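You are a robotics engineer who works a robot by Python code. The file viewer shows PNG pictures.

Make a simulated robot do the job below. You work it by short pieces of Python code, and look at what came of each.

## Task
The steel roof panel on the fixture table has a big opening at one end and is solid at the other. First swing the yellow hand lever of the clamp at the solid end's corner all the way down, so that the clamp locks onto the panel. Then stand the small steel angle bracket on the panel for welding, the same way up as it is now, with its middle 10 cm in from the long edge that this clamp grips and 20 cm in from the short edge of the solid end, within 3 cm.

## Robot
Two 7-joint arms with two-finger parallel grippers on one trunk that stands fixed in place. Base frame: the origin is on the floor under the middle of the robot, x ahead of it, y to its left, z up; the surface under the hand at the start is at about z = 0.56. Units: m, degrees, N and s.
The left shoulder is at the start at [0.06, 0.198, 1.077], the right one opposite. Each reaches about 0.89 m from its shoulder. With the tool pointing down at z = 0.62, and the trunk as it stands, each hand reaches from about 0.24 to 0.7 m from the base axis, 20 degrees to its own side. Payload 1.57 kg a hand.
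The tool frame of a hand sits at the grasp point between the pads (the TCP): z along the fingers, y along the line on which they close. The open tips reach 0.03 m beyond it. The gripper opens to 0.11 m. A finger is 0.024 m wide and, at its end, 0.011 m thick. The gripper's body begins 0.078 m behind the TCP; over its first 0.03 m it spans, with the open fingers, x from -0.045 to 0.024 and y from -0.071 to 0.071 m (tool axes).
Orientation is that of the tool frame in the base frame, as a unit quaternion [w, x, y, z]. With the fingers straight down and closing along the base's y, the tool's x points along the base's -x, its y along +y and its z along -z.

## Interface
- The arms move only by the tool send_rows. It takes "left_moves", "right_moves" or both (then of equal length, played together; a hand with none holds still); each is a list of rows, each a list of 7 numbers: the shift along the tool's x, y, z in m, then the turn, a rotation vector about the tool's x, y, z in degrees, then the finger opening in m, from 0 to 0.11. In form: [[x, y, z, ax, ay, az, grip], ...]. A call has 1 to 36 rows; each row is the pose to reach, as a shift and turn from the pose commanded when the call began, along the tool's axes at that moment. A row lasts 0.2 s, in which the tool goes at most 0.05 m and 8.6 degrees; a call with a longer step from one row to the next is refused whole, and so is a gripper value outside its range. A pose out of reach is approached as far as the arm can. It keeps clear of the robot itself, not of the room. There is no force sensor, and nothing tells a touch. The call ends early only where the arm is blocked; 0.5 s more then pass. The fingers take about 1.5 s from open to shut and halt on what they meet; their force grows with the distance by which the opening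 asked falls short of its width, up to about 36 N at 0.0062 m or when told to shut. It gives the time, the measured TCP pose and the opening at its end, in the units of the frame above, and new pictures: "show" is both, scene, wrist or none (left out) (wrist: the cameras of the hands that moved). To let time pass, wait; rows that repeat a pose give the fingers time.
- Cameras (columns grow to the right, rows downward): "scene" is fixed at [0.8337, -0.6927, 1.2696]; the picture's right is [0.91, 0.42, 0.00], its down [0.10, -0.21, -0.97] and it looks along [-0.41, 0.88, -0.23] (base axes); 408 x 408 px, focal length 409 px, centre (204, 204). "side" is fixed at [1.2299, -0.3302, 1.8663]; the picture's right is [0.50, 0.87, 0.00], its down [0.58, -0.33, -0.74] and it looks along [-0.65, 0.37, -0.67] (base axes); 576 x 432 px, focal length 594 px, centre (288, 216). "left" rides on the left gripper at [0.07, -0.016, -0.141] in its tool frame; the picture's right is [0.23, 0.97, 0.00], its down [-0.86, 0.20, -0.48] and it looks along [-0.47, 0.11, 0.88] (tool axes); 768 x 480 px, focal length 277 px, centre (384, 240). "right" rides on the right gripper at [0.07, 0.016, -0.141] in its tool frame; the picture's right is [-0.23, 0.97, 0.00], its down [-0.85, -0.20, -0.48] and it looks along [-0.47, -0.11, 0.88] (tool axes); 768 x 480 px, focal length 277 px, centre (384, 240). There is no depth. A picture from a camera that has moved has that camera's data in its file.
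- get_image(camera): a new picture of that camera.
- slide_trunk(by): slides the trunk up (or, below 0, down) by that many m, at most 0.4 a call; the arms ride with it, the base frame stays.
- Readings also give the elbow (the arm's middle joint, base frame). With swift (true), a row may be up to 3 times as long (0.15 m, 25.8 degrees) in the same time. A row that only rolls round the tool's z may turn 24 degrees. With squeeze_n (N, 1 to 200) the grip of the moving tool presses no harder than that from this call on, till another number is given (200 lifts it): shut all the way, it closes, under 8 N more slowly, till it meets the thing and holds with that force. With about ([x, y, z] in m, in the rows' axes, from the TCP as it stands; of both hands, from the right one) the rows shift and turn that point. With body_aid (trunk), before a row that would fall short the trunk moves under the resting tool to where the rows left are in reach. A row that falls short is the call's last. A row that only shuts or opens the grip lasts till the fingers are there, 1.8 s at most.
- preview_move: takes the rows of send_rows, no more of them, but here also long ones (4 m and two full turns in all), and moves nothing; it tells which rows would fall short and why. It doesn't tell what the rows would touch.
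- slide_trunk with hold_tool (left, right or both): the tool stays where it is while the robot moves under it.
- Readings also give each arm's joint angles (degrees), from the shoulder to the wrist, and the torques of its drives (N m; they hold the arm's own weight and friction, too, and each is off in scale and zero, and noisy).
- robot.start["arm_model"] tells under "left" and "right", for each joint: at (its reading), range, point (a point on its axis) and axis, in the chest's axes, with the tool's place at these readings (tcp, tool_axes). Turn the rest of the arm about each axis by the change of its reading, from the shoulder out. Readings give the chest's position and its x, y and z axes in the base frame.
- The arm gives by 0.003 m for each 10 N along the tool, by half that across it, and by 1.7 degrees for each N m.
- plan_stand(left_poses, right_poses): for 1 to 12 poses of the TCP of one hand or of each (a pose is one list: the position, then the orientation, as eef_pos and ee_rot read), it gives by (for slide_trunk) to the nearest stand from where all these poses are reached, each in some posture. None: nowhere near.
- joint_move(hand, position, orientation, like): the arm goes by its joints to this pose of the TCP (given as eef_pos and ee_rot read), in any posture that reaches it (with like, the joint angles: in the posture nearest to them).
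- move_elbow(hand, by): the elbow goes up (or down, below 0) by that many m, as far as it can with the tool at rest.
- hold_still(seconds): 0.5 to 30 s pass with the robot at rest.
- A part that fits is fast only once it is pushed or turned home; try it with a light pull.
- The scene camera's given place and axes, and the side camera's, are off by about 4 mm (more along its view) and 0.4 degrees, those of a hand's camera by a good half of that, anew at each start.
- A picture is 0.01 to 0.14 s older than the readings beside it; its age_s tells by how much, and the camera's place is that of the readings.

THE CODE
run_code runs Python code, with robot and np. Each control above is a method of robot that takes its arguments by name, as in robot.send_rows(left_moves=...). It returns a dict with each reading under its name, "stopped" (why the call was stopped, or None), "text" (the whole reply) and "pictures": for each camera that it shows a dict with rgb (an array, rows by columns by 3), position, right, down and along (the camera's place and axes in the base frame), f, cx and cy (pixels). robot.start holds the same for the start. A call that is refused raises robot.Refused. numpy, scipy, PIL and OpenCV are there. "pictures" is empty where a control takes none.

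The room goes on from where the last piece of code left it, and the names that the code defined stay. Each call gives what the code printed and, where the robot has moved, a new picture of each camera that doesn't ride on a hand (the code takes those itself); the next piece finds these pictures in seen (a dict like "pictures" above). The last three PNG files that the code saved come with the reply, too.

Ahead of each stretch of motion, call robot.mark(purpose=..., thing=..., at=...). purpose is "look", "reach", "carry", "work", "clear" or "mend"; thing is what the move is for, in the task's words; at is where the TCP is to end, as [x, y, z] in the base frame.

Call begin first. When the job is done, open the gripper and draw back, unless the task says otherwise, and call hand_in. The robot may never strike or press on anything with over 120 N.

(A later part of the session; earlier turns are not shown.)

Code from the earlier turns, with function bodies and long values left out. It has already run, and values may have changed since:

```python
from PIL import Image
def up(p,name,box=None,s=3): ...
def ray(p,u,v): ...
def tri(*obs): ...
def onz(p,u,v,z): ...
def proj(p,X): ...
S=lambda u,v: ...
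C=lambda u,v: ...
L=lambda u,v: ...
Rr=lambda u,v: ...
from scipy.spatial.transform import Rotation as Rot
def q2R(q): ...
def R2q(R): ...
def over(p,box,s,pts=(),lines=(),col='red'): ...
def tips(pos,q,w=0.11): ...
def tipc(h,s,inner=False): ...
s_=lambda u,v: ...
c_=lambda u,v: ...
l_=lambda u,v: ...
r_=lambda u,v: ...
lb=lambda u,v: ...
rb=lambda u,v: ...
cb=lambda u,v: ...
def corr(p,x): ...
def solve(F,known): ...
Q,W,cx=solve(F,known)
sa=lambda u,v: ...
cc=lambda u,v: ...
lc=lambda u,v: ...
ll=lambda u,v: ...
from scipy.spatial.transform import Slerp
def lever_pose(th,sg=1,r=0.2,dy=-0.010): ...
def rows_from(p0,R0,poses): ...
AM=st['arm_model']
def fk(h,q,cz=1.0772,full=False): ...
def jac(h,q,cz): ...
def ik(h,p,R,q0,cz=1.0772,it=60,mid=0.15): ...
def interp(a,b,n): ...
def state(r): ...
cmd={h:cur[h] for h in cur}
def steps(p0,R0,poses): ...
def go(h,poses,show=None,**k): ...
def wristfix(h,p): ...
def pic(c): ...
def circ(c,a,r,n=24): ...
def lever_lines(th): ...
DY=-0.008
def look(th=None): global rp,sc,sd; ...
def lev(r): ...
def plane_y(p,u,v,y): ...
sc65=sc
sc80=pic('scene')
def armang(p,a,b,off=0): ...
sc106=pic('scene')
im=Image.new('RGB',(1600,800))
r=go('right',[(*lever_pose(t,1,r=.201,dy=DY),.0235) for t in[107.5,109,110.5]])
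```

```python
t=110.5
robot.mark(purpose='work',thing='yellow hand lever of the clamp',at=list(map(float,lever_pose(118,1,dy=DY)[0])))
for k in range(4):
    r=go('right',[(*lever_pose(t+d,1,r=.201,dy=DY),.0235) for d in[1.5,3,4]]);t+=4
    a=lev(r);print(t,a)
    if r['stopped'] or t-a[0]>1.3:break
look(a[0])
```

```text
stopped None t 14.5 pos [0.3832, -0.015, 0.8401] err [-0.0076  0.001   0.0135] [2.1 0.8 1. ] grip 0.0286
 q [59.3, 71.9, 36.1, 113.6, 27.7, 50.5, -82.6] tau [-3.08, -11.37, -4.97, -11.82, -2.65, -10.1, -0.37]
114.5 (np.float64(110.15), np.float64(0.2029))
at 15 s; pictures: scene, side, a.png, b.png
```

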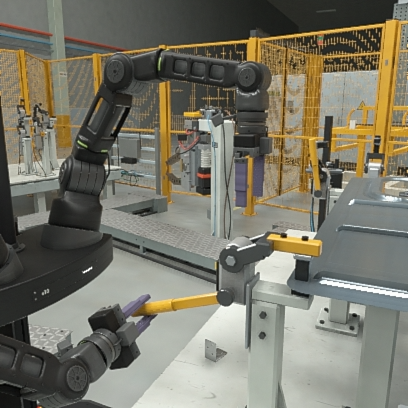

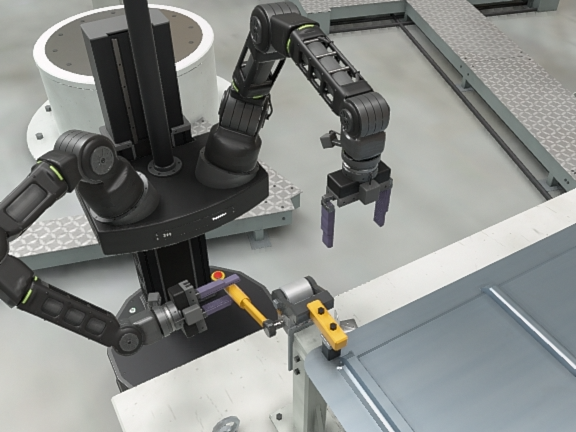

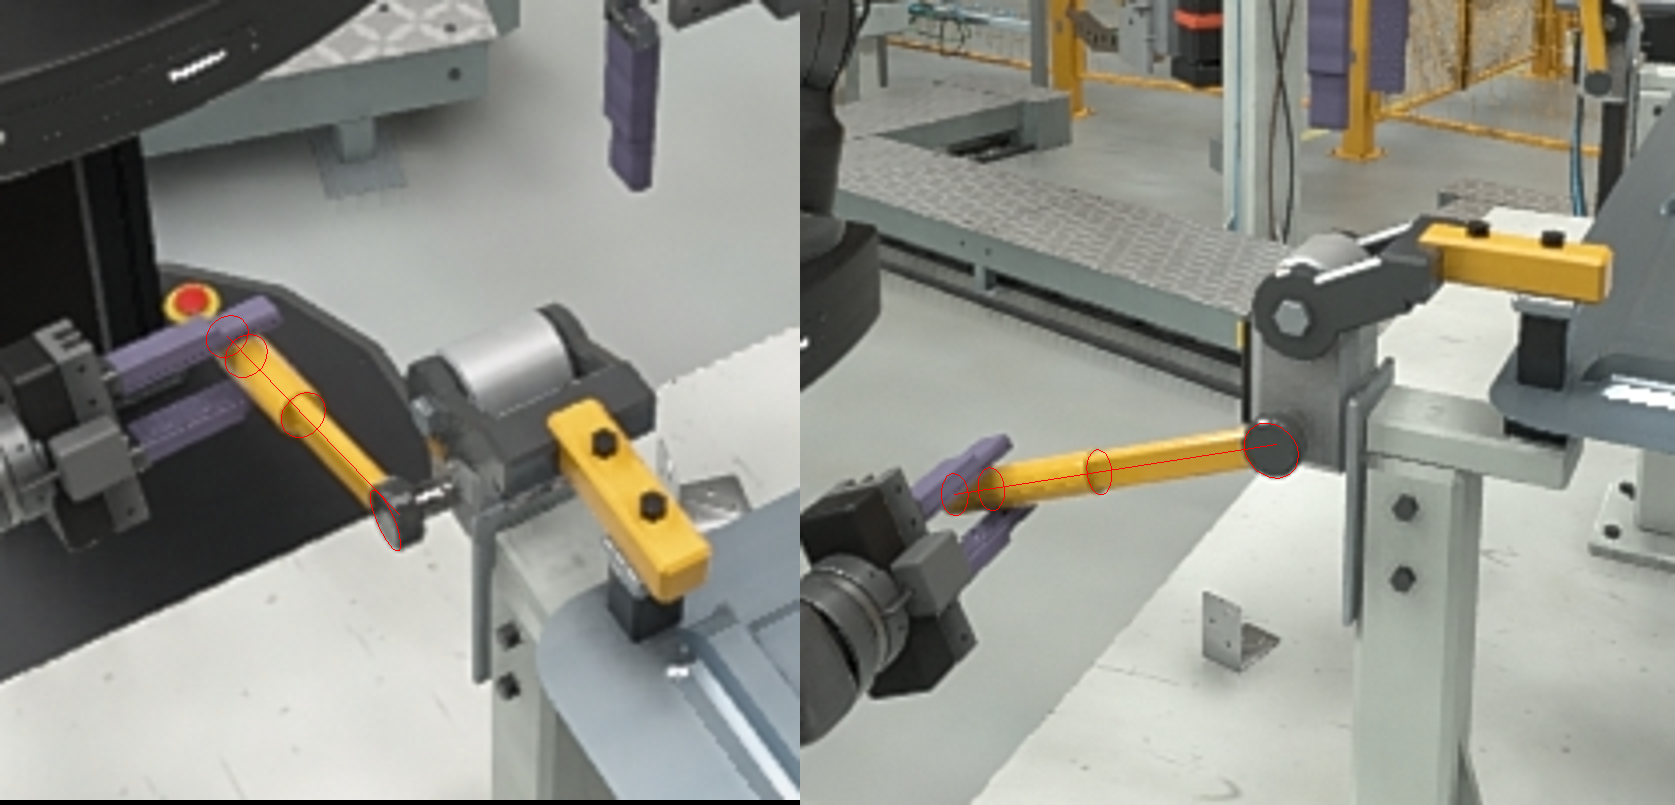

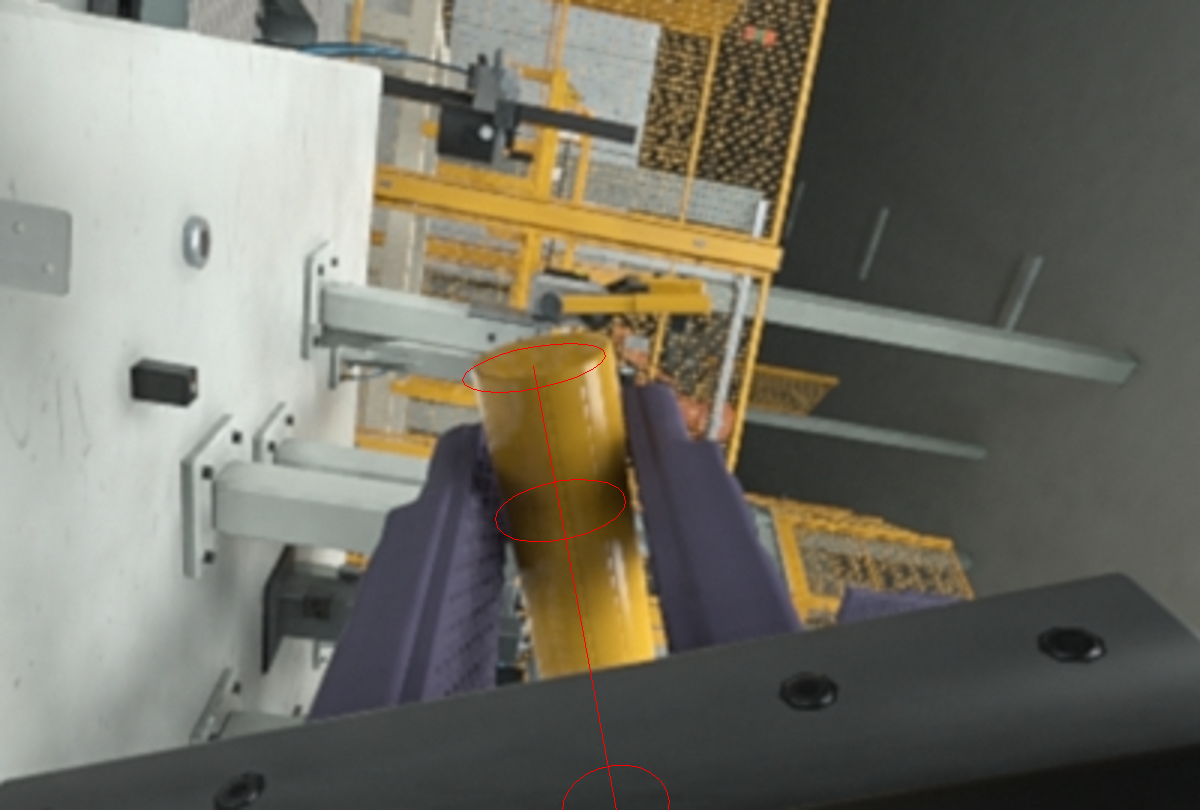

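```python
def tiltR(phi,psi):
    return Rot.from_euler('z',psi,degrees=True).as_matrix()@Rot.from_euler('y',-phi,degrees=True).as_matrix()@np.diag([-1.,1,-1])
print(tiltR(40,0).round(2))
pick=np.array([0.4222,0.268,0.601]);place=np.array([0.774,0.164,0.995])
for phi in(30,40,50):
  for cz in(1.0772,0.98,0.88,0.80):
    q=np.array(AM['left']['at']);out=[]
    for nm,p in[('mid',np.array([.5,.26,1.0])),('pick',pick),('up',np.array([.55,.25,1.06])),('place',place)]:
        q,e,er,pts=ik('left',p,tiltR(phi,-14.5),q,cz)
        if nm in('pick','place'):out.append(f"{nm} {q.round(0)} {e:.3f} el {pts[3].round(2)}")
    print(phi,cz,*out)
for phi in(30,40,50):
    R=tiltR(phi,-14.5)
    print(phi,robot.plan_stand(left_poses=[[*map(float,p),*map(float,R2q(R))] for p in(pick,pick+[0,0,.1],place,place+[0,0,.05])])['text'])
    print(robot.preview_move(left_moves=rows_from(*cmd['left'],[(np.array([.47,.26,.9]),R,.05),(pick+[0,0,.1],R,.05),(pick,R,.05),(pick+[0,0,.1],R,0),(np.array([.55,.24,1.06]),R,0),(place+[0,0,.04],R,0),(place,R,0)]))['text'])
```

```text
[[-0.77  0.    0.64]
 [ 0.    1.    0.  ]
 [-0.64  0.   -0.77]]
30 1.0772 pick [ 38.  60.   0. 122. -15. -34. -42.] 0.000 el [0.29 0.4  1.13] place [-13.  53. -18.  52.   1.  48. -15.] 0.000 el [0.32 0.21 1.24]
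30 0.98 pick [ 19.  42. -13. 135. -23. -30. -22.] 0.000 el [0.28 0.35 1.14] place [ -8.  54.   0.  33. -16.  66.  -9.] 0.000 el [0.33 0.22 1.14]
30 0.88 pick [ -6.  23. -32. 143. -41. -19.   2.] 0.000 el [0.21 0.3  1.13] place [-13.  51. -10.  24.  -7.  75. -11.] 0.021 el [0.32 0.21 1.06]
30 0.8 pick [  9.   2. -11. 145.  10.   2. -50.] 0.000 el [0.11 0.32 1.08] place [-13.  57. -15.   2.  -1.  81. -12.] 0.022 el [0.33 0.2  0.95]
40 1.0772 pick [ 10.  72. -28. 122. -31. -60.  -4.] 0.000 el [0.36 0.29 1.11] place [-15.  46. -20.  69.   9.  29. -22.] 0.000 el [0.3  0.22 1.27]
40 0.98 pick [ -3.  57. -38. 137. -35. -58.   3.] 0.000 el [0.34 0.25 1.11] place [-29.  48. -45.  58.  30.  46. -29.] 0.000 el [0.29 0.17 1.19]
40 0.88 pick [-22.  37. -54. 147. -46. -47.  12.] 0.000 el [0.26 0.23 1.12] place [-23.  51. -45.  32.  27.  65. -21.] 0.000 el [0.3  0.19 1.07]
40 0.8 pick [-28.   4. -55. 147. -51. -17.   7.] 0.032 el [0.11 0.31 1.09] place [-24.  48. -45.  26.  26.  72. -18.] 0.028 el [0.3  0.19 1.  ]
50 1.0772 pick [ -85.  -84. -145.  120.  -30.  -27.  -87.] 0.000 el [0.06 0.49 0.98] place [-17.  42. -24.  80.  38.  14. -50.] 0.000 el [0.29 0.22 1.29]
50 0.98 pick [ 23.  54. -20. 136. -39. -64. -16.] 0.000 el [0.3  0.36 1.09] place [-29.  40. -38.  73.  34.  28. -39.] 0.000 el [0.26 0.19 1.21]
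50 0.88 pick [ -1.  36. -39. 147. -43. -59.  -3.] 0.009 el [0.26 0.3  1.09] place [-32.  41. -46.  58.  30.  44. -30.] 0.000 el [0.26 0.18 1.12]
50 0.8 pick [-16.   9. -51. 147. -51. -36.   1.] 0.066 el [0.13 0.31 1.08] place [-24.  45. -40.  32.  23.  61. -20.] 0.000 el [0.29 0.2  1.01]
30 by: None
every row is in reach
40 by: 0.0
left hand would fall short: row 1 (row 1: the arm can't take that pose from this posture; short by 0.02 m and 4.0 degrees; another posture of the arm reaches the last pose; with body_aid the robot looks for a place from which the rows are in reach)
50 by: 0.0
left hand would fall short: row 2 (row 2: joint 4 at its end (1 is at the shoulder); short by 0.184 m and 0.0 degrees; another posture of the arm reaches the last pose; with body_aid the robot looks for a place from which the rows are in reach)
at 15 s; pictures: scene, side
```

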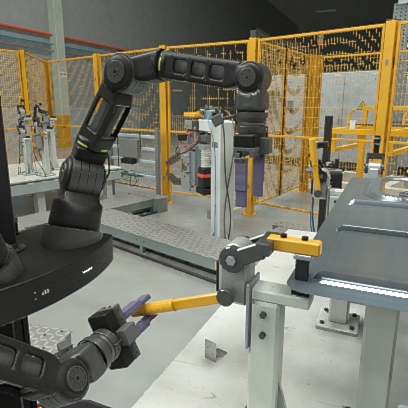

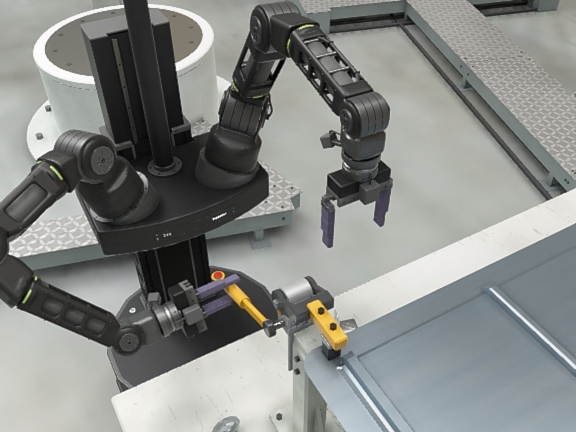

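```python
poses=[(*lever_pose(112.3,1,r=.201,dy=DY),.03),(*lever_pose(110.3,1,r=.201,dy=DY),.045),(*lever_pose(110,1,r=.201,dy=DY),.06)]
poses+=[(*lever_pose(110,1,r=.201,dy=d),.06) for d in[-.015,-.035,-.065,-.095,-.115,-.125]]
pv=robot.preview_move(right_moves=rows_from(*cmd['right'],poses))['text'];print(pv)
robot.mark(purpose='clear',thing='yellow hand lever of the clamp',at=list(map(float,poses[-1][0])))
if 'every row' in pv:
    r=go('right',poses);print(r['text'])
    look(110)
```

```text
every row is in reach
stopped None t 17.4 pos [0.3825, -0.1329, 0.8405] err [-0.0023  0.0001 -0.0008] [0.2 0.1 0.2] grip 0.0599
 q [66.2, 62.0, 32.2, 108.0, 24.0, 66.9, -76.5] tau [-4.94, -13.99, 6.31, -0.11, 0.66, 1.38, 0.04]
time_s: 17.4
left_eef_pos: [0.5485, 0.1974, 1.0856]
left_ee_rot: [-0.001, 0.0, 1.0, 0.0]
left_gripper_width: 0.1101
left_joint angles: [-34.4, 27.6, -35.1, 77.0, -4.7, 80.7, 3.2]
left_joint torques: [-4.43, -10.95, 0.79, -7.8, -0.08, -0.06, -0.02]
left_elbow: [0.2109, 0.2145, 1.3505]
right_eef_pos: [0.3825, -0.1329, 0.8405]
right_ee_rot: [0.121, -0.123, 0.695, 0.698]
right_gripper_width: 0.0599
right_joint angles: [66.2, 62.0, 32.2, 108.0, 24.0, 66.9, -76.5]
right_joint torques: [-4.94, -13.99, 6.31, -0.11, 0.66, 1.38, 0.04]
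right_elbow: [0.1917, -0.4785, 1.1027]
right joints allow a turn about the tool's z of: [260.0, -150.0]
trunk travel left (down, up): [-0.525, 0.065]
chest position: [0.0026, 0.0001, 1.0774]
chest axes: [[1.0, 0.0, -0.0017], [0.0, 1.0, 0.0007], [0.0017, -0.0007, 1.0]]
at 17 s; pictures: scene, side, a.png, b.png
```

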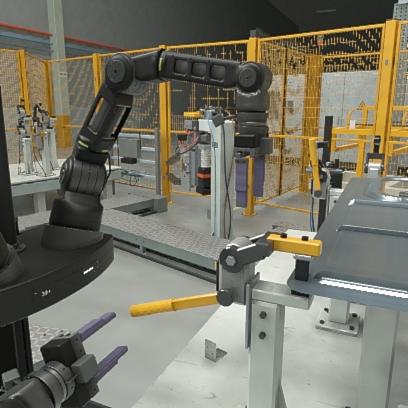

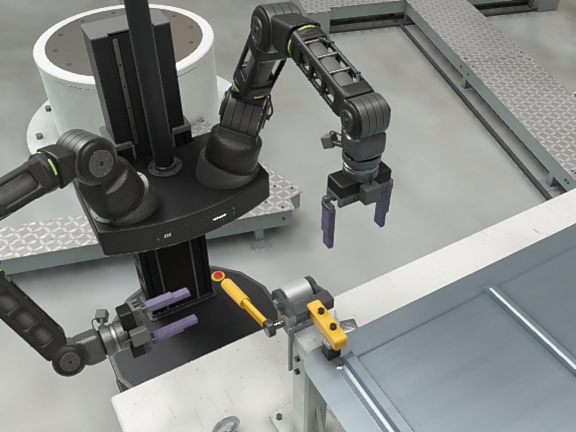

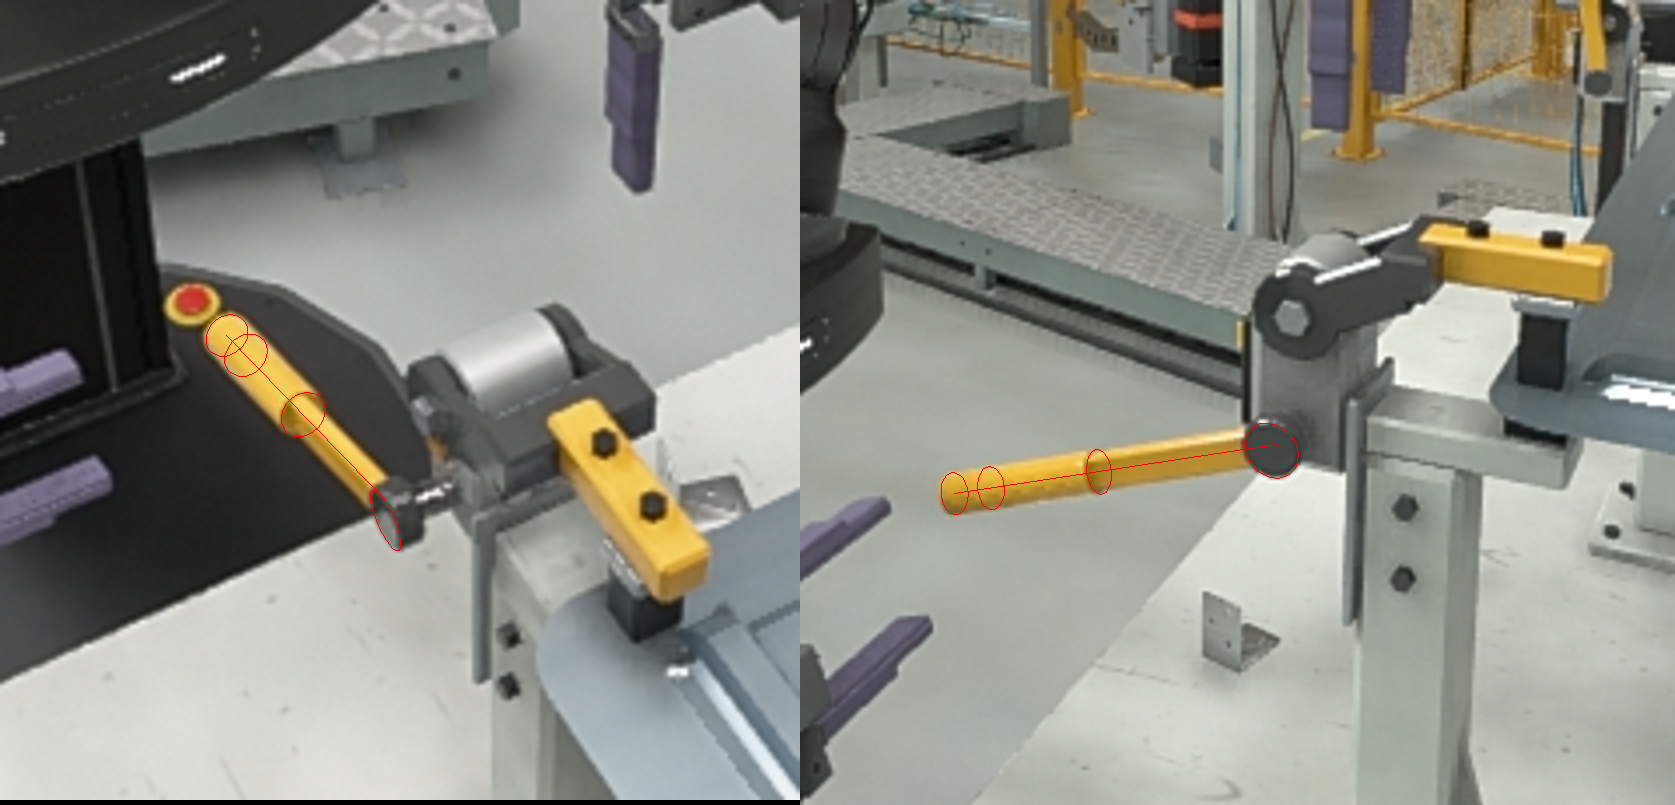

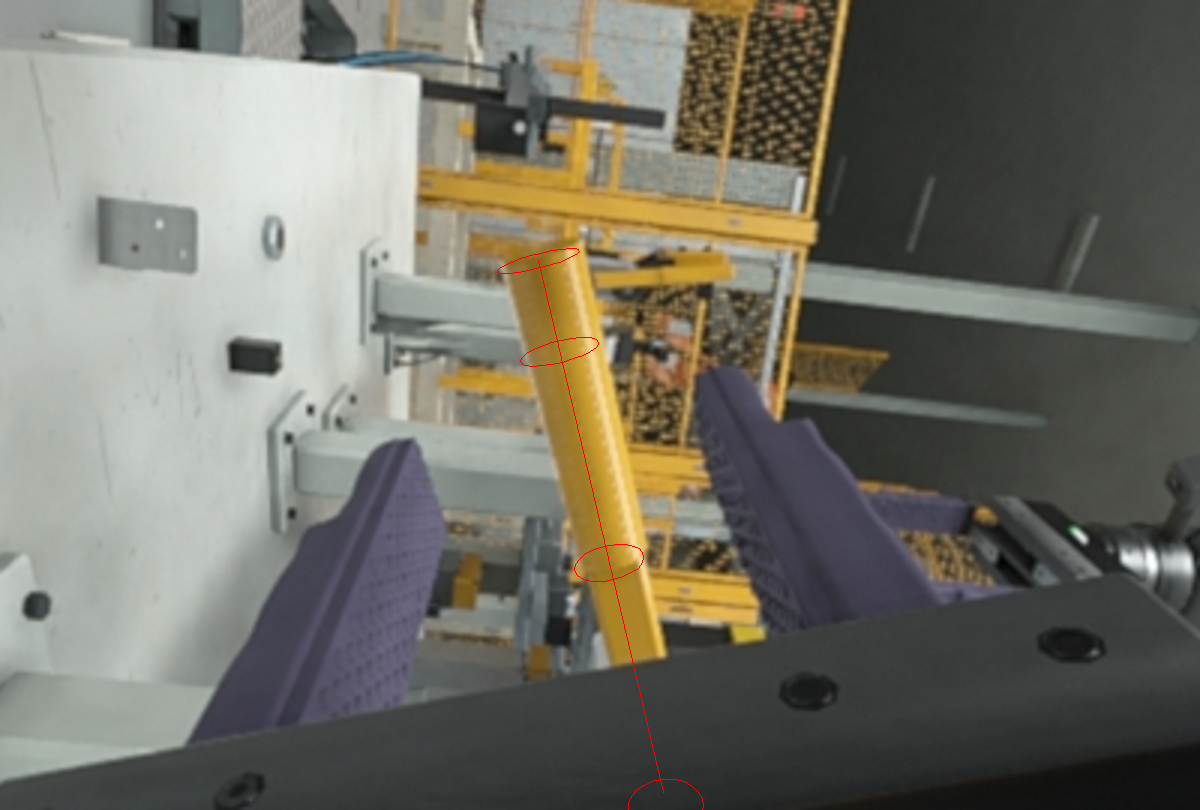

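```python
def bez(ps,s):
    ps=[np.array(p,float) for p in ps]
    while len(ps)>1:ps=[(1-s)*a+s*b for a,b in zip(ps,ps[1:])]
    return ps[0]
def path(ps,Ra,Rb,ga,gb,n,ease=True):
    S_=np.linspace(0,1,400);pts=np.array([bez(ps,s) for s in S_]);L_=np.r_[0,np.cumsum(np.linalg.norm(np.diff(pts,axis=0),axis=1))];L_/=L_[-1]
    v=np.array([min(1,(k+.7)/2.5,(n-k-.3)/3) for k in range(n)]) if ease else np.ones(n);u=np.cumsum(v)/v.sum()
    sl=Slerp([0,1],Rot.from_matrix([Ra,Rb]))
    return [(bez(ps,np.interp(x,L_,S_)),sl(min(x,1)).as_matrix(),ga+(gb-ga)*min(x,1)) for x in u]
PHI,PSI=31,-15
Rg=tiltR(PHI,PSI)
pre=pick+np.array([-0.008,0.002,0.07])
poses=path([cmd['left'][0],[0.48,0.26,0.98],[0.43,0.27,0.8],pre],cmd['left'][1],Rg,.11,.045,14)
print(steps(*cmd['left'],poses))
rest=[(pick,Rg,.045),(pick+[0,0,.1],Rg,0),(np.array([.55,.24,1.05]),Rg,0),(place+[0,0,.05],Rg,0),(place-[0,0,.01],Rg,0)]
pv=robot.preview_move(left_moves=rows_from(*cmd['left'],poses+rest))['text'];print(pv)
if 'every row' in pv:
    robot.mark(purpose='reach',thing='small steel angle bracket',at=list(map(float,pick)))
    r=go('left',poses)
    lp=pic('left')
    bl=[[W[k] for k in('brB1','brT1','brT2','brB2','brB1','brE1','brE2','brB2')]]
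    over(lp,(230,60,550,320),4.5,lines=bl+tips(r['left_eef_pos'],r['left_ee_rot'],.045)).save('a.png')
    up(lp,'b.png',s=2)
```

```text
[0.038 2.946]
every row is in reach
stopped None t 21.7 pos [0.4111, 0.2697, 0.6742] err [-0.0031 -0.0003  0.0032] [ 0.3 -0.1 -0.3] grip 0.0451
 q [24.8, 46.8, -10.0, 134.1, -23.2, -34.6, -27.2] tau [-3.11, -12.37, 1.85, -0.45, -0.3, -0.65, 0.07]
at 22 s; pictures: scene, side, a.png, b.png
```

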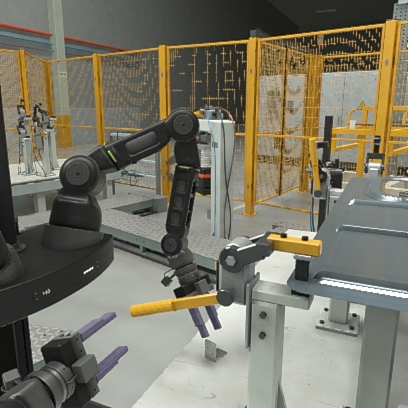

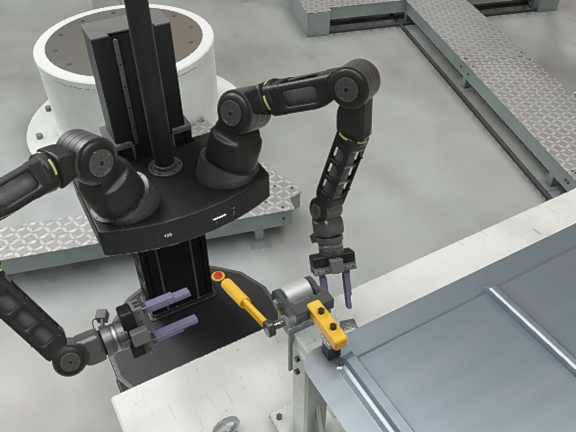

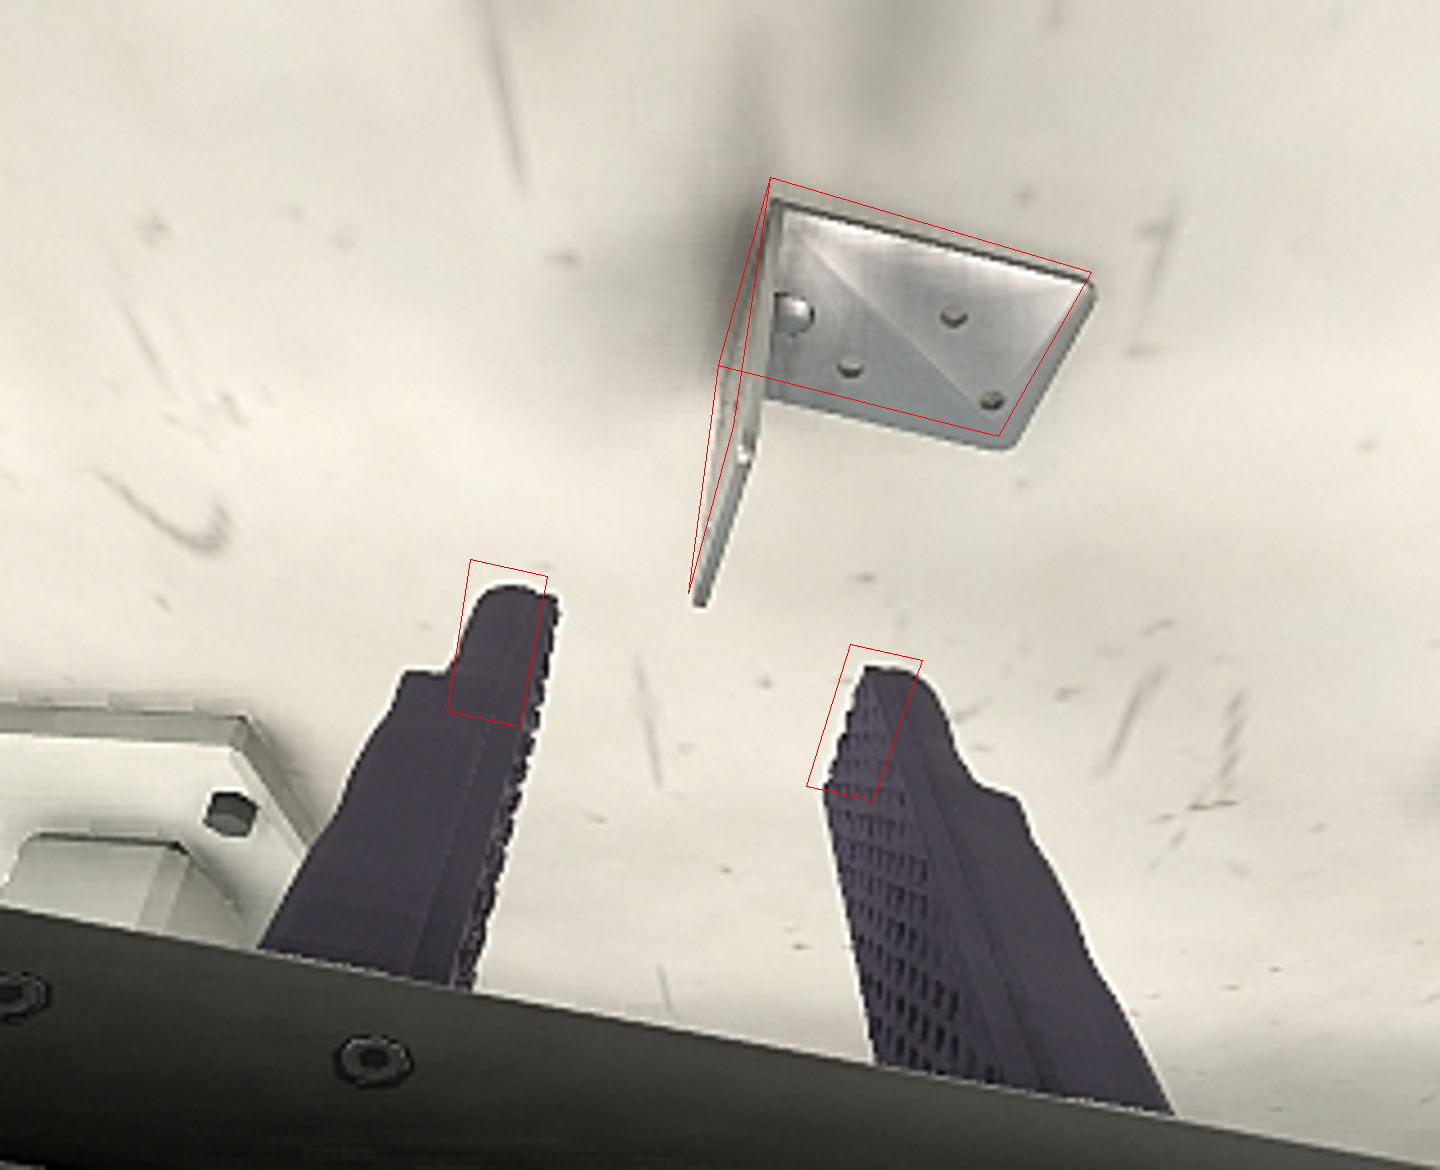

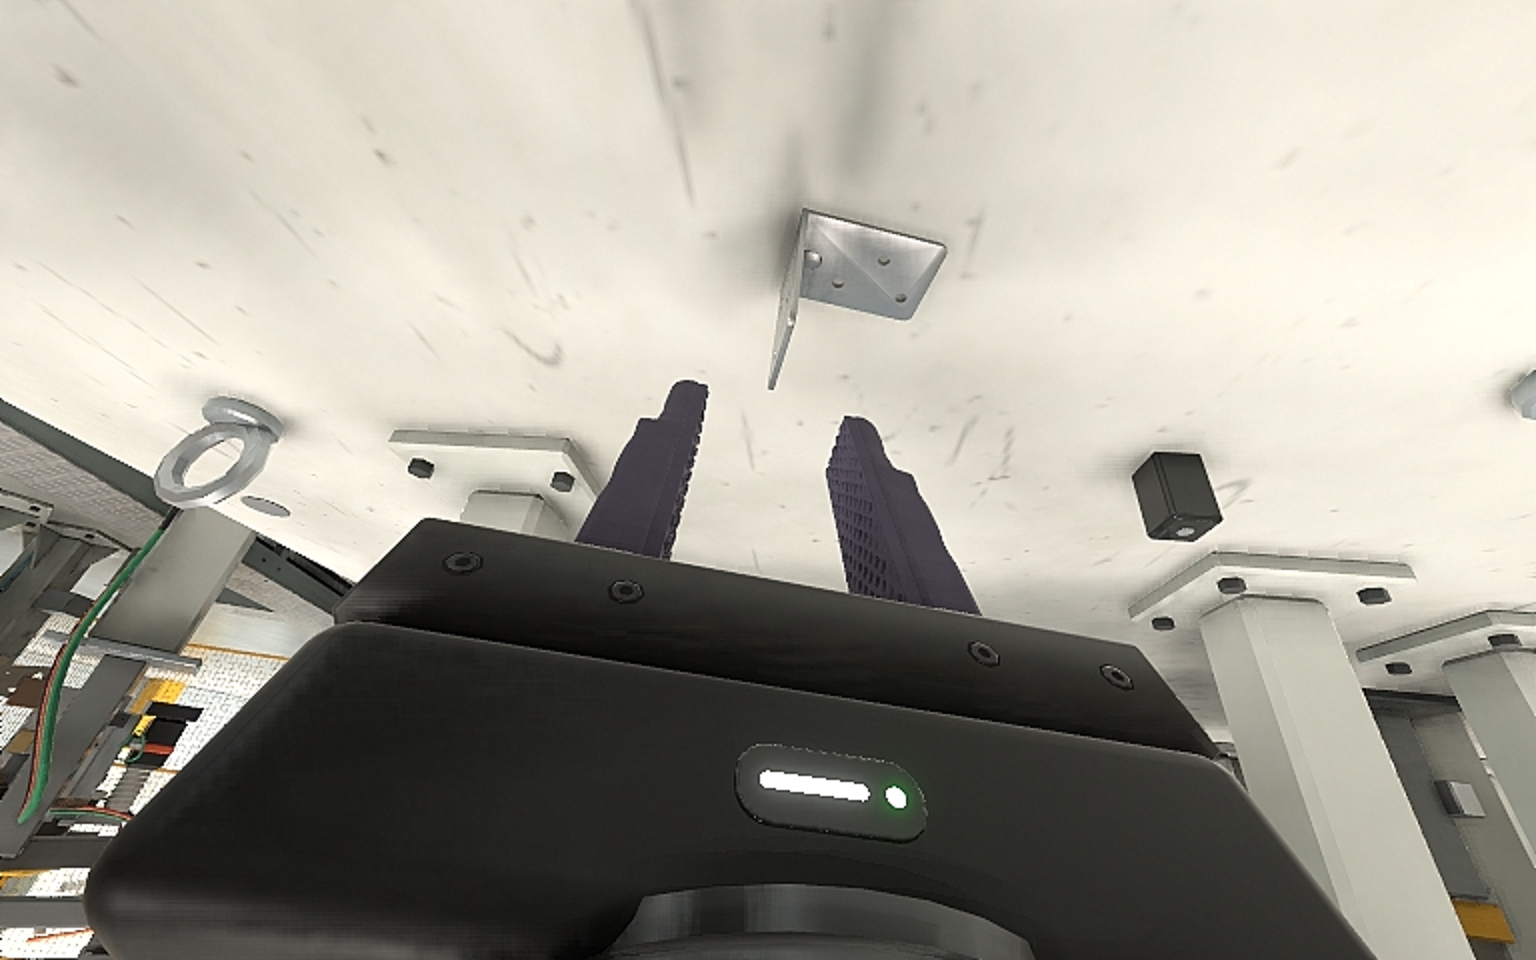

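```python
la=lambda u,v:(lp,230+u/4.5,60+v/4.5)
lb2=lambda u,v:(Q['left'],410+u/16,45+v/16)
cb2=lambda u,v:(Q['scene'],190+u/20,325+v/20)
for nm,o in {'T1':[la(745,455),lb2(478,212),cb2(312,280)],'T2':[la(700,603),lb2(308,550),cb2(517,375)],'h1':[la(953,316),lb2(595,497)],'h2':[la(850,367),lb2(432,565)],'h3':[la(990,400),lb2(615,682)],'B1':[la(772,200),lb2(408,245),cb2(305,648)]}.items():print(nm,tri(*o))
for z in(.560,.563):
    A=onz(*la(785,206),z);B=onz(*la(1080,281),z);C_=onz(*la(768,398),z);D=onz(*la(995,450),z)
    T1=onz(*la(745,455),z+.057);T2=onz(*la(700,603),z+.057)
    print(z,A,B,C_,D,T1,T2,[np.degrees(np.arctan2(*(b-a)[1::-1])).round(1) for a,b in[(A,B),(C_,D),(T1,T2)]])
m=state(r)['left']
for s,uv in[(-1,(560,598)),(1,(866,666))]:
    o,d=ray(*la(*uv));o=m[1].T@(o-m[0]);d=m[1].T@d
    print((o+d*(0.03-o[2])/d[2]).round(4))
print(r['text'])
```

```text
T1 (array([0.4052, 0.2715, 0.6195]), [0.0024, 0.0013, 0.0014])
T2 (array([0.441 , 0.2627, 0.6181]), [0.0018, 0.0009, 0.001])
h1 (array([0.4238, 0.3041, 0.5652]), [0.001, 0.001])
h2 (array([0.4358, 0.2862, 0.5643]), [0.0011, 0.0011])
h3 (array([0.4429, 0.3134, 0.5645]), [0.0007, 0.0007])
B1 (array([0.4038, 0.2718, 0.5592]), [0.0019, 0.0014, 0.0013])
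0.56 [0.4065 0.2748 0.56  ] [0.4204 0.3266 0.56  ] [0.4474 0.2712 0.56  ] [0.4594 0.3173 0.56  ] [0.4098 0.2729 0.617 ] [0.4438 0.2639 0.617 ] [np.float64(75.0), np.float64(75.4), np.float64(-14.8)]
0.563 [0.4045 0.275  0.563 ] [0.4183 0.3261 0.563 ] [0.4449 0.2715 0.563 ] [0.4567 0.3169 0.563 ] [0.407  0.2732 0.62  ] [0.4403 0.2645 0.62  ] [np.float64(74.9), np.float64(75.4), np.float64(-14.6)]
[ 0.0093 -0.0202  0.03  ]
[0.0093 0.0257 0.03  ]
time_s: 21.7
left_eef_pos: [0.4111, 0.2697, 0.6742]
left_ee_rot: [0.265, 0.129, 0.955, -0.033]
left_gripper_width: 0.0451
left_joint angles: [24.8, 46.8, -10.0, 134.1, -23.2, -34.6, -27.2]
left_joint torques: [-3.11, -12.37, 1.85, -0.45, -0.3, -0.65, 0.07]
left_elbow: [0.2826, 0.3639, 1.2137]
right_eef_pos: [0.3825, -0.1325, 0.8404]
right_ee_rot: [0.121, -0.123, 0.696, 0.697]
right_gripper_width: 0.0599
right_joint angles: [66.2, 62.0, 32.2, 108.0, 24.0, 66.9, -76.5]
right_joint torques: [-4.7, -14.65, 6.56, 0.18, 0.68, 1.36, 0.06]
right_elbow: [0.1917, -0.4785, 1.1027]
left joints allow a turn about the tool's z of: [230.0, -350.0]
trunk travel left (down, up): [-0.525, 0.065]
chest position: [0.0023, 0.0006, 1.0774]
chest axes: [[1.0, 0.0, -0.0014], [0.0, 1.0, 0.0003], [0.0014, -0.0003, 1.0]]
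at 22 s; pictures: none, as the robot has not moved
```

```python
pick=np.array([0.4243,0.2672,0.6025])
poses=path([cmd['left'][0],pick+[-0.002,0,0.035],pick],Rg,Rg,.045,.028,5)+[(pick,Rg,0.0)]
robot.mark(purpose='reach',thing='small steel angle bracket',at=list(map(float,pick)))
r=go('left',poses)
grasp=state(r)['left']
lg=pic('left');scg=pic('scene')
a=over(lg,(280,120,500,320),4);b=over(scg,(185,315,245,375),13.3)
im=Image.new('RGB',(1680,800));im.paste(a,(0,0));im.paste(b,(880,0));im.save('a.png')
```

```text
stopped None t 24.0 pos [0.4226, 0.2668, 0.6045] err [-0.0017 -0.0004  0.002 ] [0.3 0.2 0.2] grip 0.0022
 q [26.5, 60.6, -9.7, 123.0, -22.5, -37.4, -27.2] tau [-3.61, -13.17, 2.15, -0.68, -0.3, -0.49, 0.06]
at 24 s; pictures: scene, side, a.png
```

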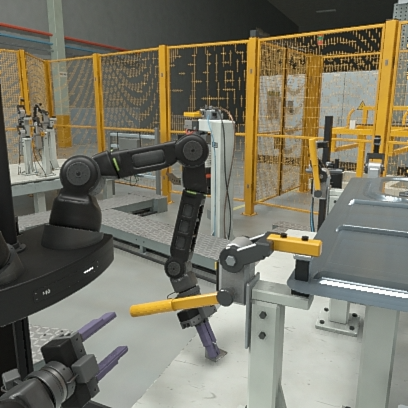

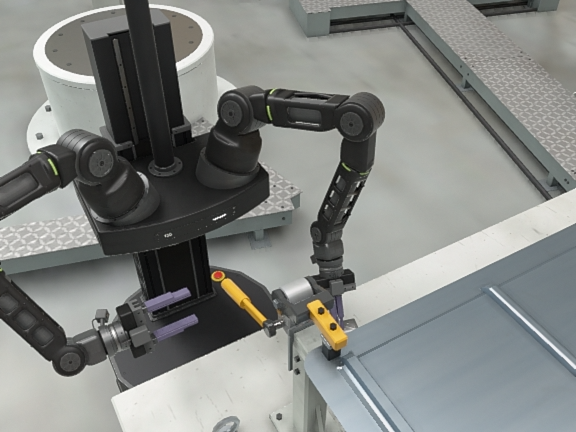

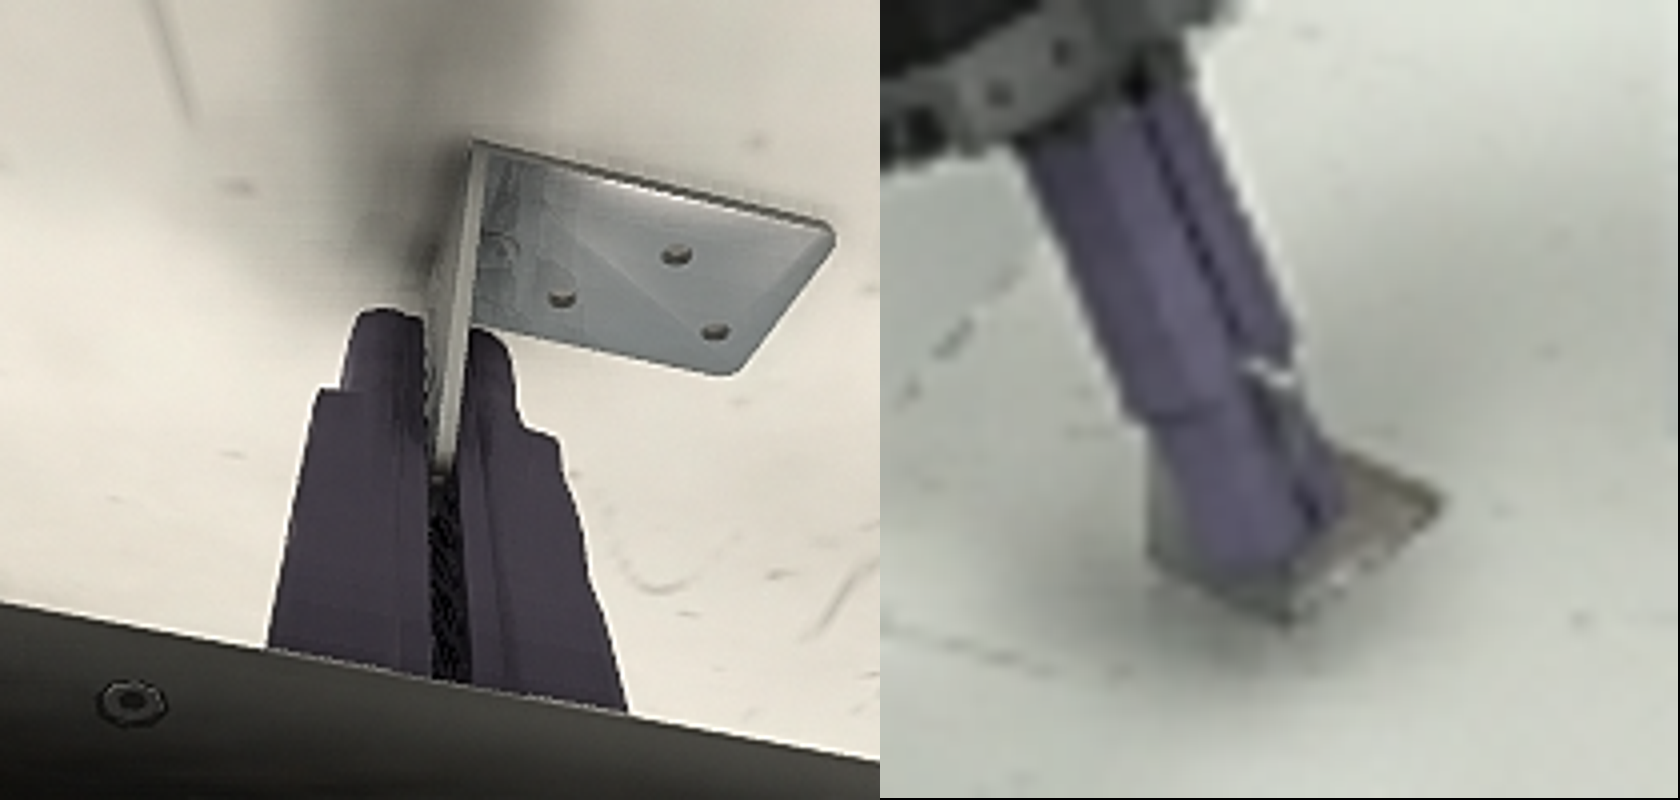

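```python
place=np.array([0.775,0.164,0.9955])
hover=place+[0,0,0.042]
poses=path([pick,[0.425,0.275,0.92],[0.56,0.24,1.19],hover],Rg,Rg,0,0,22)
print(steps(*cmd['left'],poses));print(np.array([p[0] for p in poses]).round(3)[10:])
pv=robot.preview_move(left_moves=rows_from(*cmd['left'],poses+[(place-[0,0,.015],Rg,0)]))['text'];print(pv)
ok=all(p[0][2]>1.03 for p in poses if p[0][0]>0.61)
if 'every row' in pv and ok:
    robot.mark(purpose='carry',thing='small steel angle bracket',at=list(map(float,place)))
    r=go('left',poses)
    lh=pic('left');up(lh,'a.png',s=2)
    sch=pic('scene');sdh=pic('side')
    a=over(sch,(280,170,408,320),6);b=over(sdh,(290,240,470,420),5)
    im=Image.new('RGB',(1670,900));im.paste(a,(0,0));im.paste(b,(770,0));im.save('b.png')
```

```text
[0.037 0.   ]
[[0.496 0.254 0.956]
 [0.514 0.249 0.988]
 [0.535 0.243 1.017]
 [0.56  0.235 1.043]
 [0.589 0.226 1.063]
 [0.621 0.216 1.077]
 [0.656 0.205 1.081]
 [0.69  0.193 1.078]
 [0.723 0.182 1.067]
 [0.751 0.172 1.053]
 [0.768 0.166 1.042]
 [0.775 0.164 1.038]]
every row is in reach
stopped None t 28.9 pos [0.7738, 0.1635, 1.0383] err [-0.0012 -0.0005  0.0008] [-0.  -0.1 -0. ] grip 0.0018
 q [-3.8, 49.3, 4.6, 49.3, -20.3, 53.5, -6.3] tau [-6.54, -18.95, 3.08, -8.02, -0.11, -0.76, 0.02]
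at 29 s; pictures: scene, side, a.png, b.png
```

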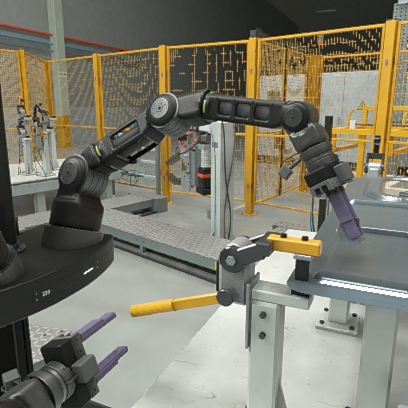

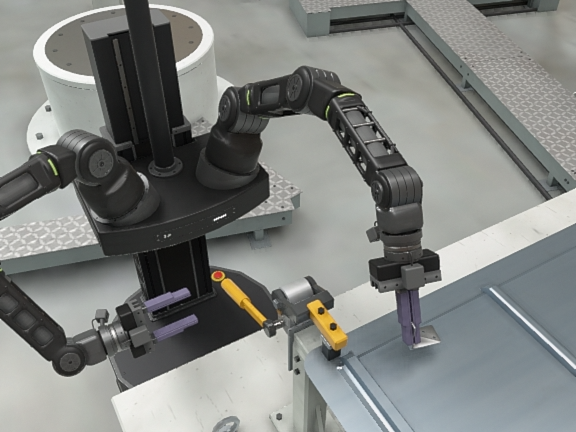

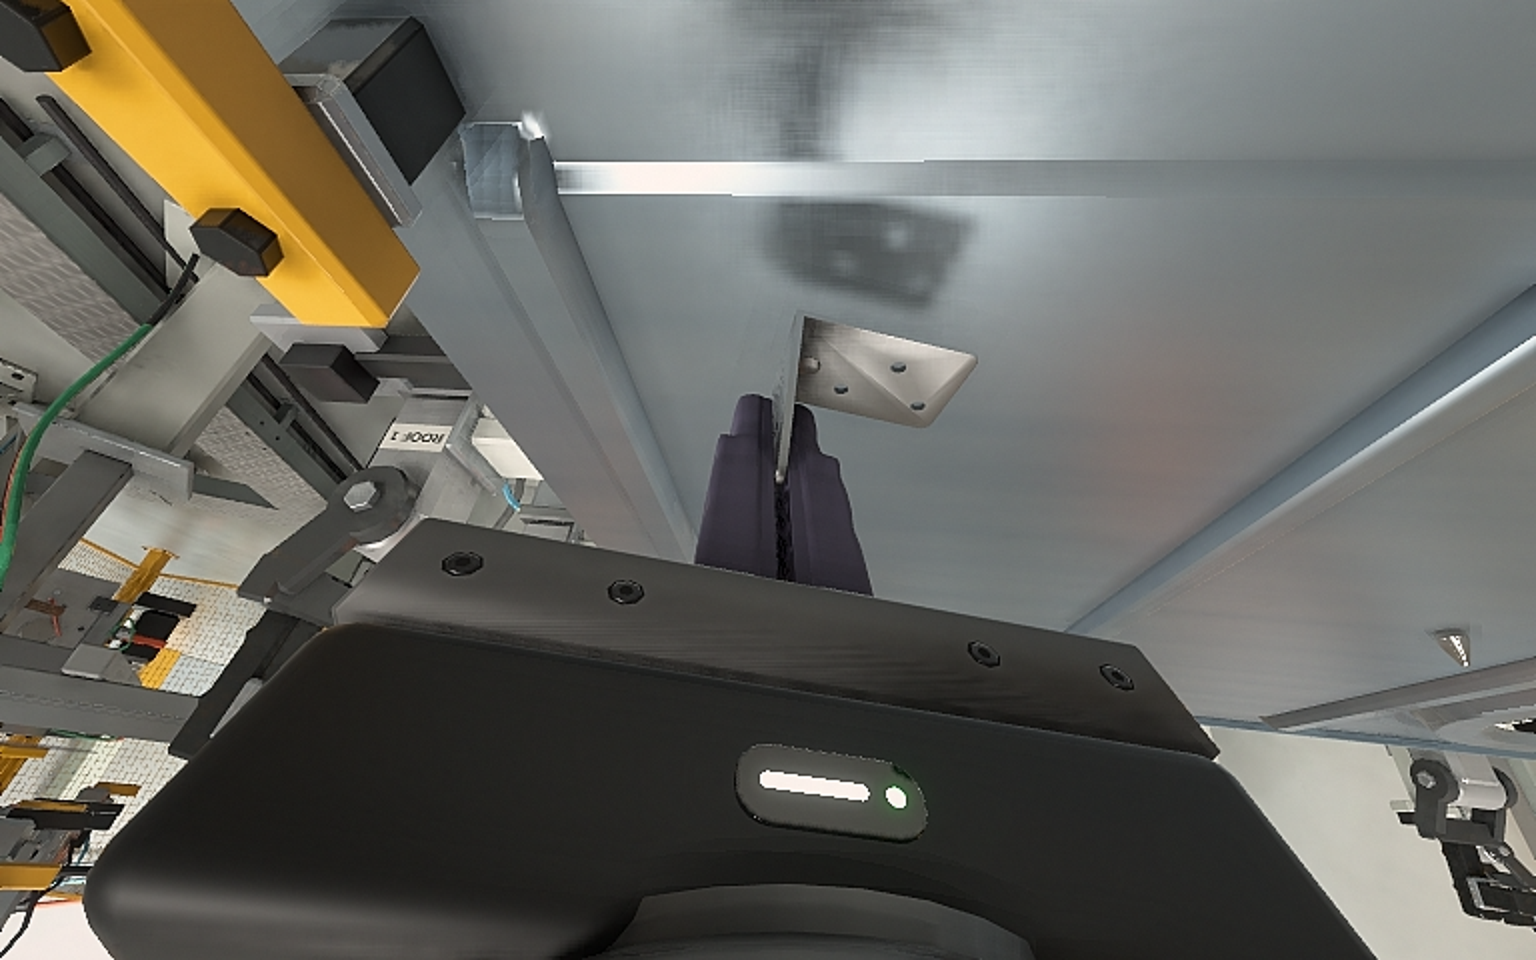

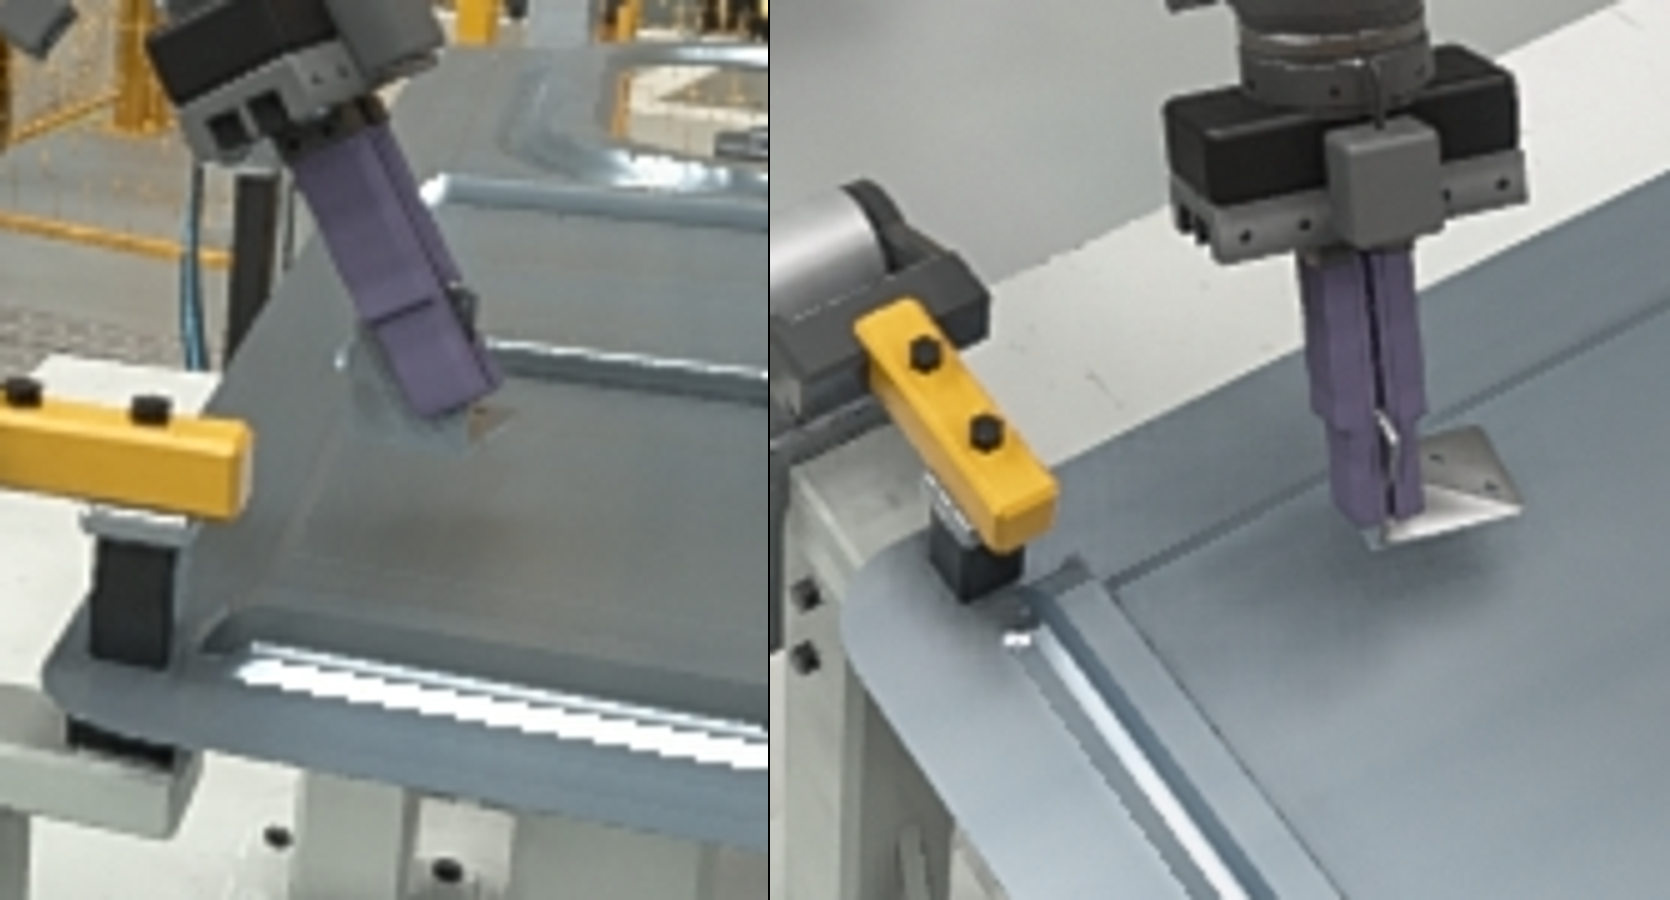

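```python
m=state(r)['left'];zb=m[0][2]-0.0455;print('bottom',zb)
for a,b in[((898,367),(897,235)),((841,389),(843,262)),((917,406),(913,290)),((804,316),(783,203)),((975,354),(975,216))]:
    X=onz(lh,a[0]/2,a[1]/2,zb+.002);o,d=ray(lh,b[0]/2,b[1]/2)
    t=((X-o)[:2]@d[:2])/(d[:2]@d[:2]);V=o+t*d
    print(X,V.round(4),'plane',((X[2]-.002+V[2])/2).round(4))
for z in(.945,.95,.955):
    print(z,'wrist step',onz(lh,400,161/2,z),onz(lh,400,195/2,z),'side',onz(*sa(640,586),z),onz(*sa(646,596),z))
    print('   short edge wrist',onz(lh,405/2,303/2,z),onz(lh,590/2,543/2,z),'pad corners',onz(lh,416/2,16/2,z),onz(lh,466/2,113/2,z))
print(tri((lh,466/2,113/2),(sdh,290+(1022-770)/5,240+582/5)))
print('bolt',tri((lh,228/2,243/2),(sdh,290+(987-770)/5,240+431/5),(sch,280+150/6,170+402/6)))
up(lh,'a.png',box=(200,30,520,230),s=5)
```

```text
bottom 0.9928
[0.7765 0.2004 0.9948] [0.7765 0.2004 0.926 ] plane 0.9594
[0.7885 0.1825 0.9948] [0.7885 0.1802 0.927 ] plane 0.9599
[0.7957 0.2095 0.9948] [0.7957 0.2093 0.9342] plane 0.9635
[0.7562 0.17   0.9948] [0.7538 0.1584 0.9417] plane 0.9672
[0.7694 0.2228 0.9948] [0.7677 0.2275 0.9269] plane 0.9598
0.945 wrist step [0.7376 0.1648 0.945 ] [0.7489 0.1647 0.945 ] side [0.7351 0.2283 0.945 ] [0.74   0.2272 0.945 ]
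   short edge wrist [ 0.8008 -0.0158  0.945 ] [ 1.0583 -0.0193  0.945 ] pad corners [0.6973 0.0581 0.945 ] [0.7223 0.0589 0.945 ]
0.95 wrist step [0.7348 0.1653 0.95  ] [0.7458 0.1651 0.95  ] side [0.7378 0.2252 0.95  ] [0.7426 0.2242 0.95  ]
   short edge wrist [ 0.7963 -0.0103  0.95  ] [ 1.0465 -0.0137  0.95  ] pad corners [0.6957 0.0616 0.95  ] [0.72   0.0623 0.95  ]
0.955 wrist step [0.7321 0.1658 0.955 ] [0.7427 0.1656 0.955 ] side [0.7404 0.2222 0.955 ] [0.7453 0.2212 0.955 ]
   short edge wrist [ 0.7918 -0.0047  0.955 ] [ 1.0347 -0.008   0.955 ] pad corners [0.6941 0.065  0.955 ] [0.7176 0.0658 0.955 ]
(array([0.72  , 0.0613, 0.9492]), [0.0006, 0.0006])
bolt (array([0.7067, 0.0494, 1.0324]), [0.0004, 0.0009, 0.0011])
at 29 s; pictures: a.png
```

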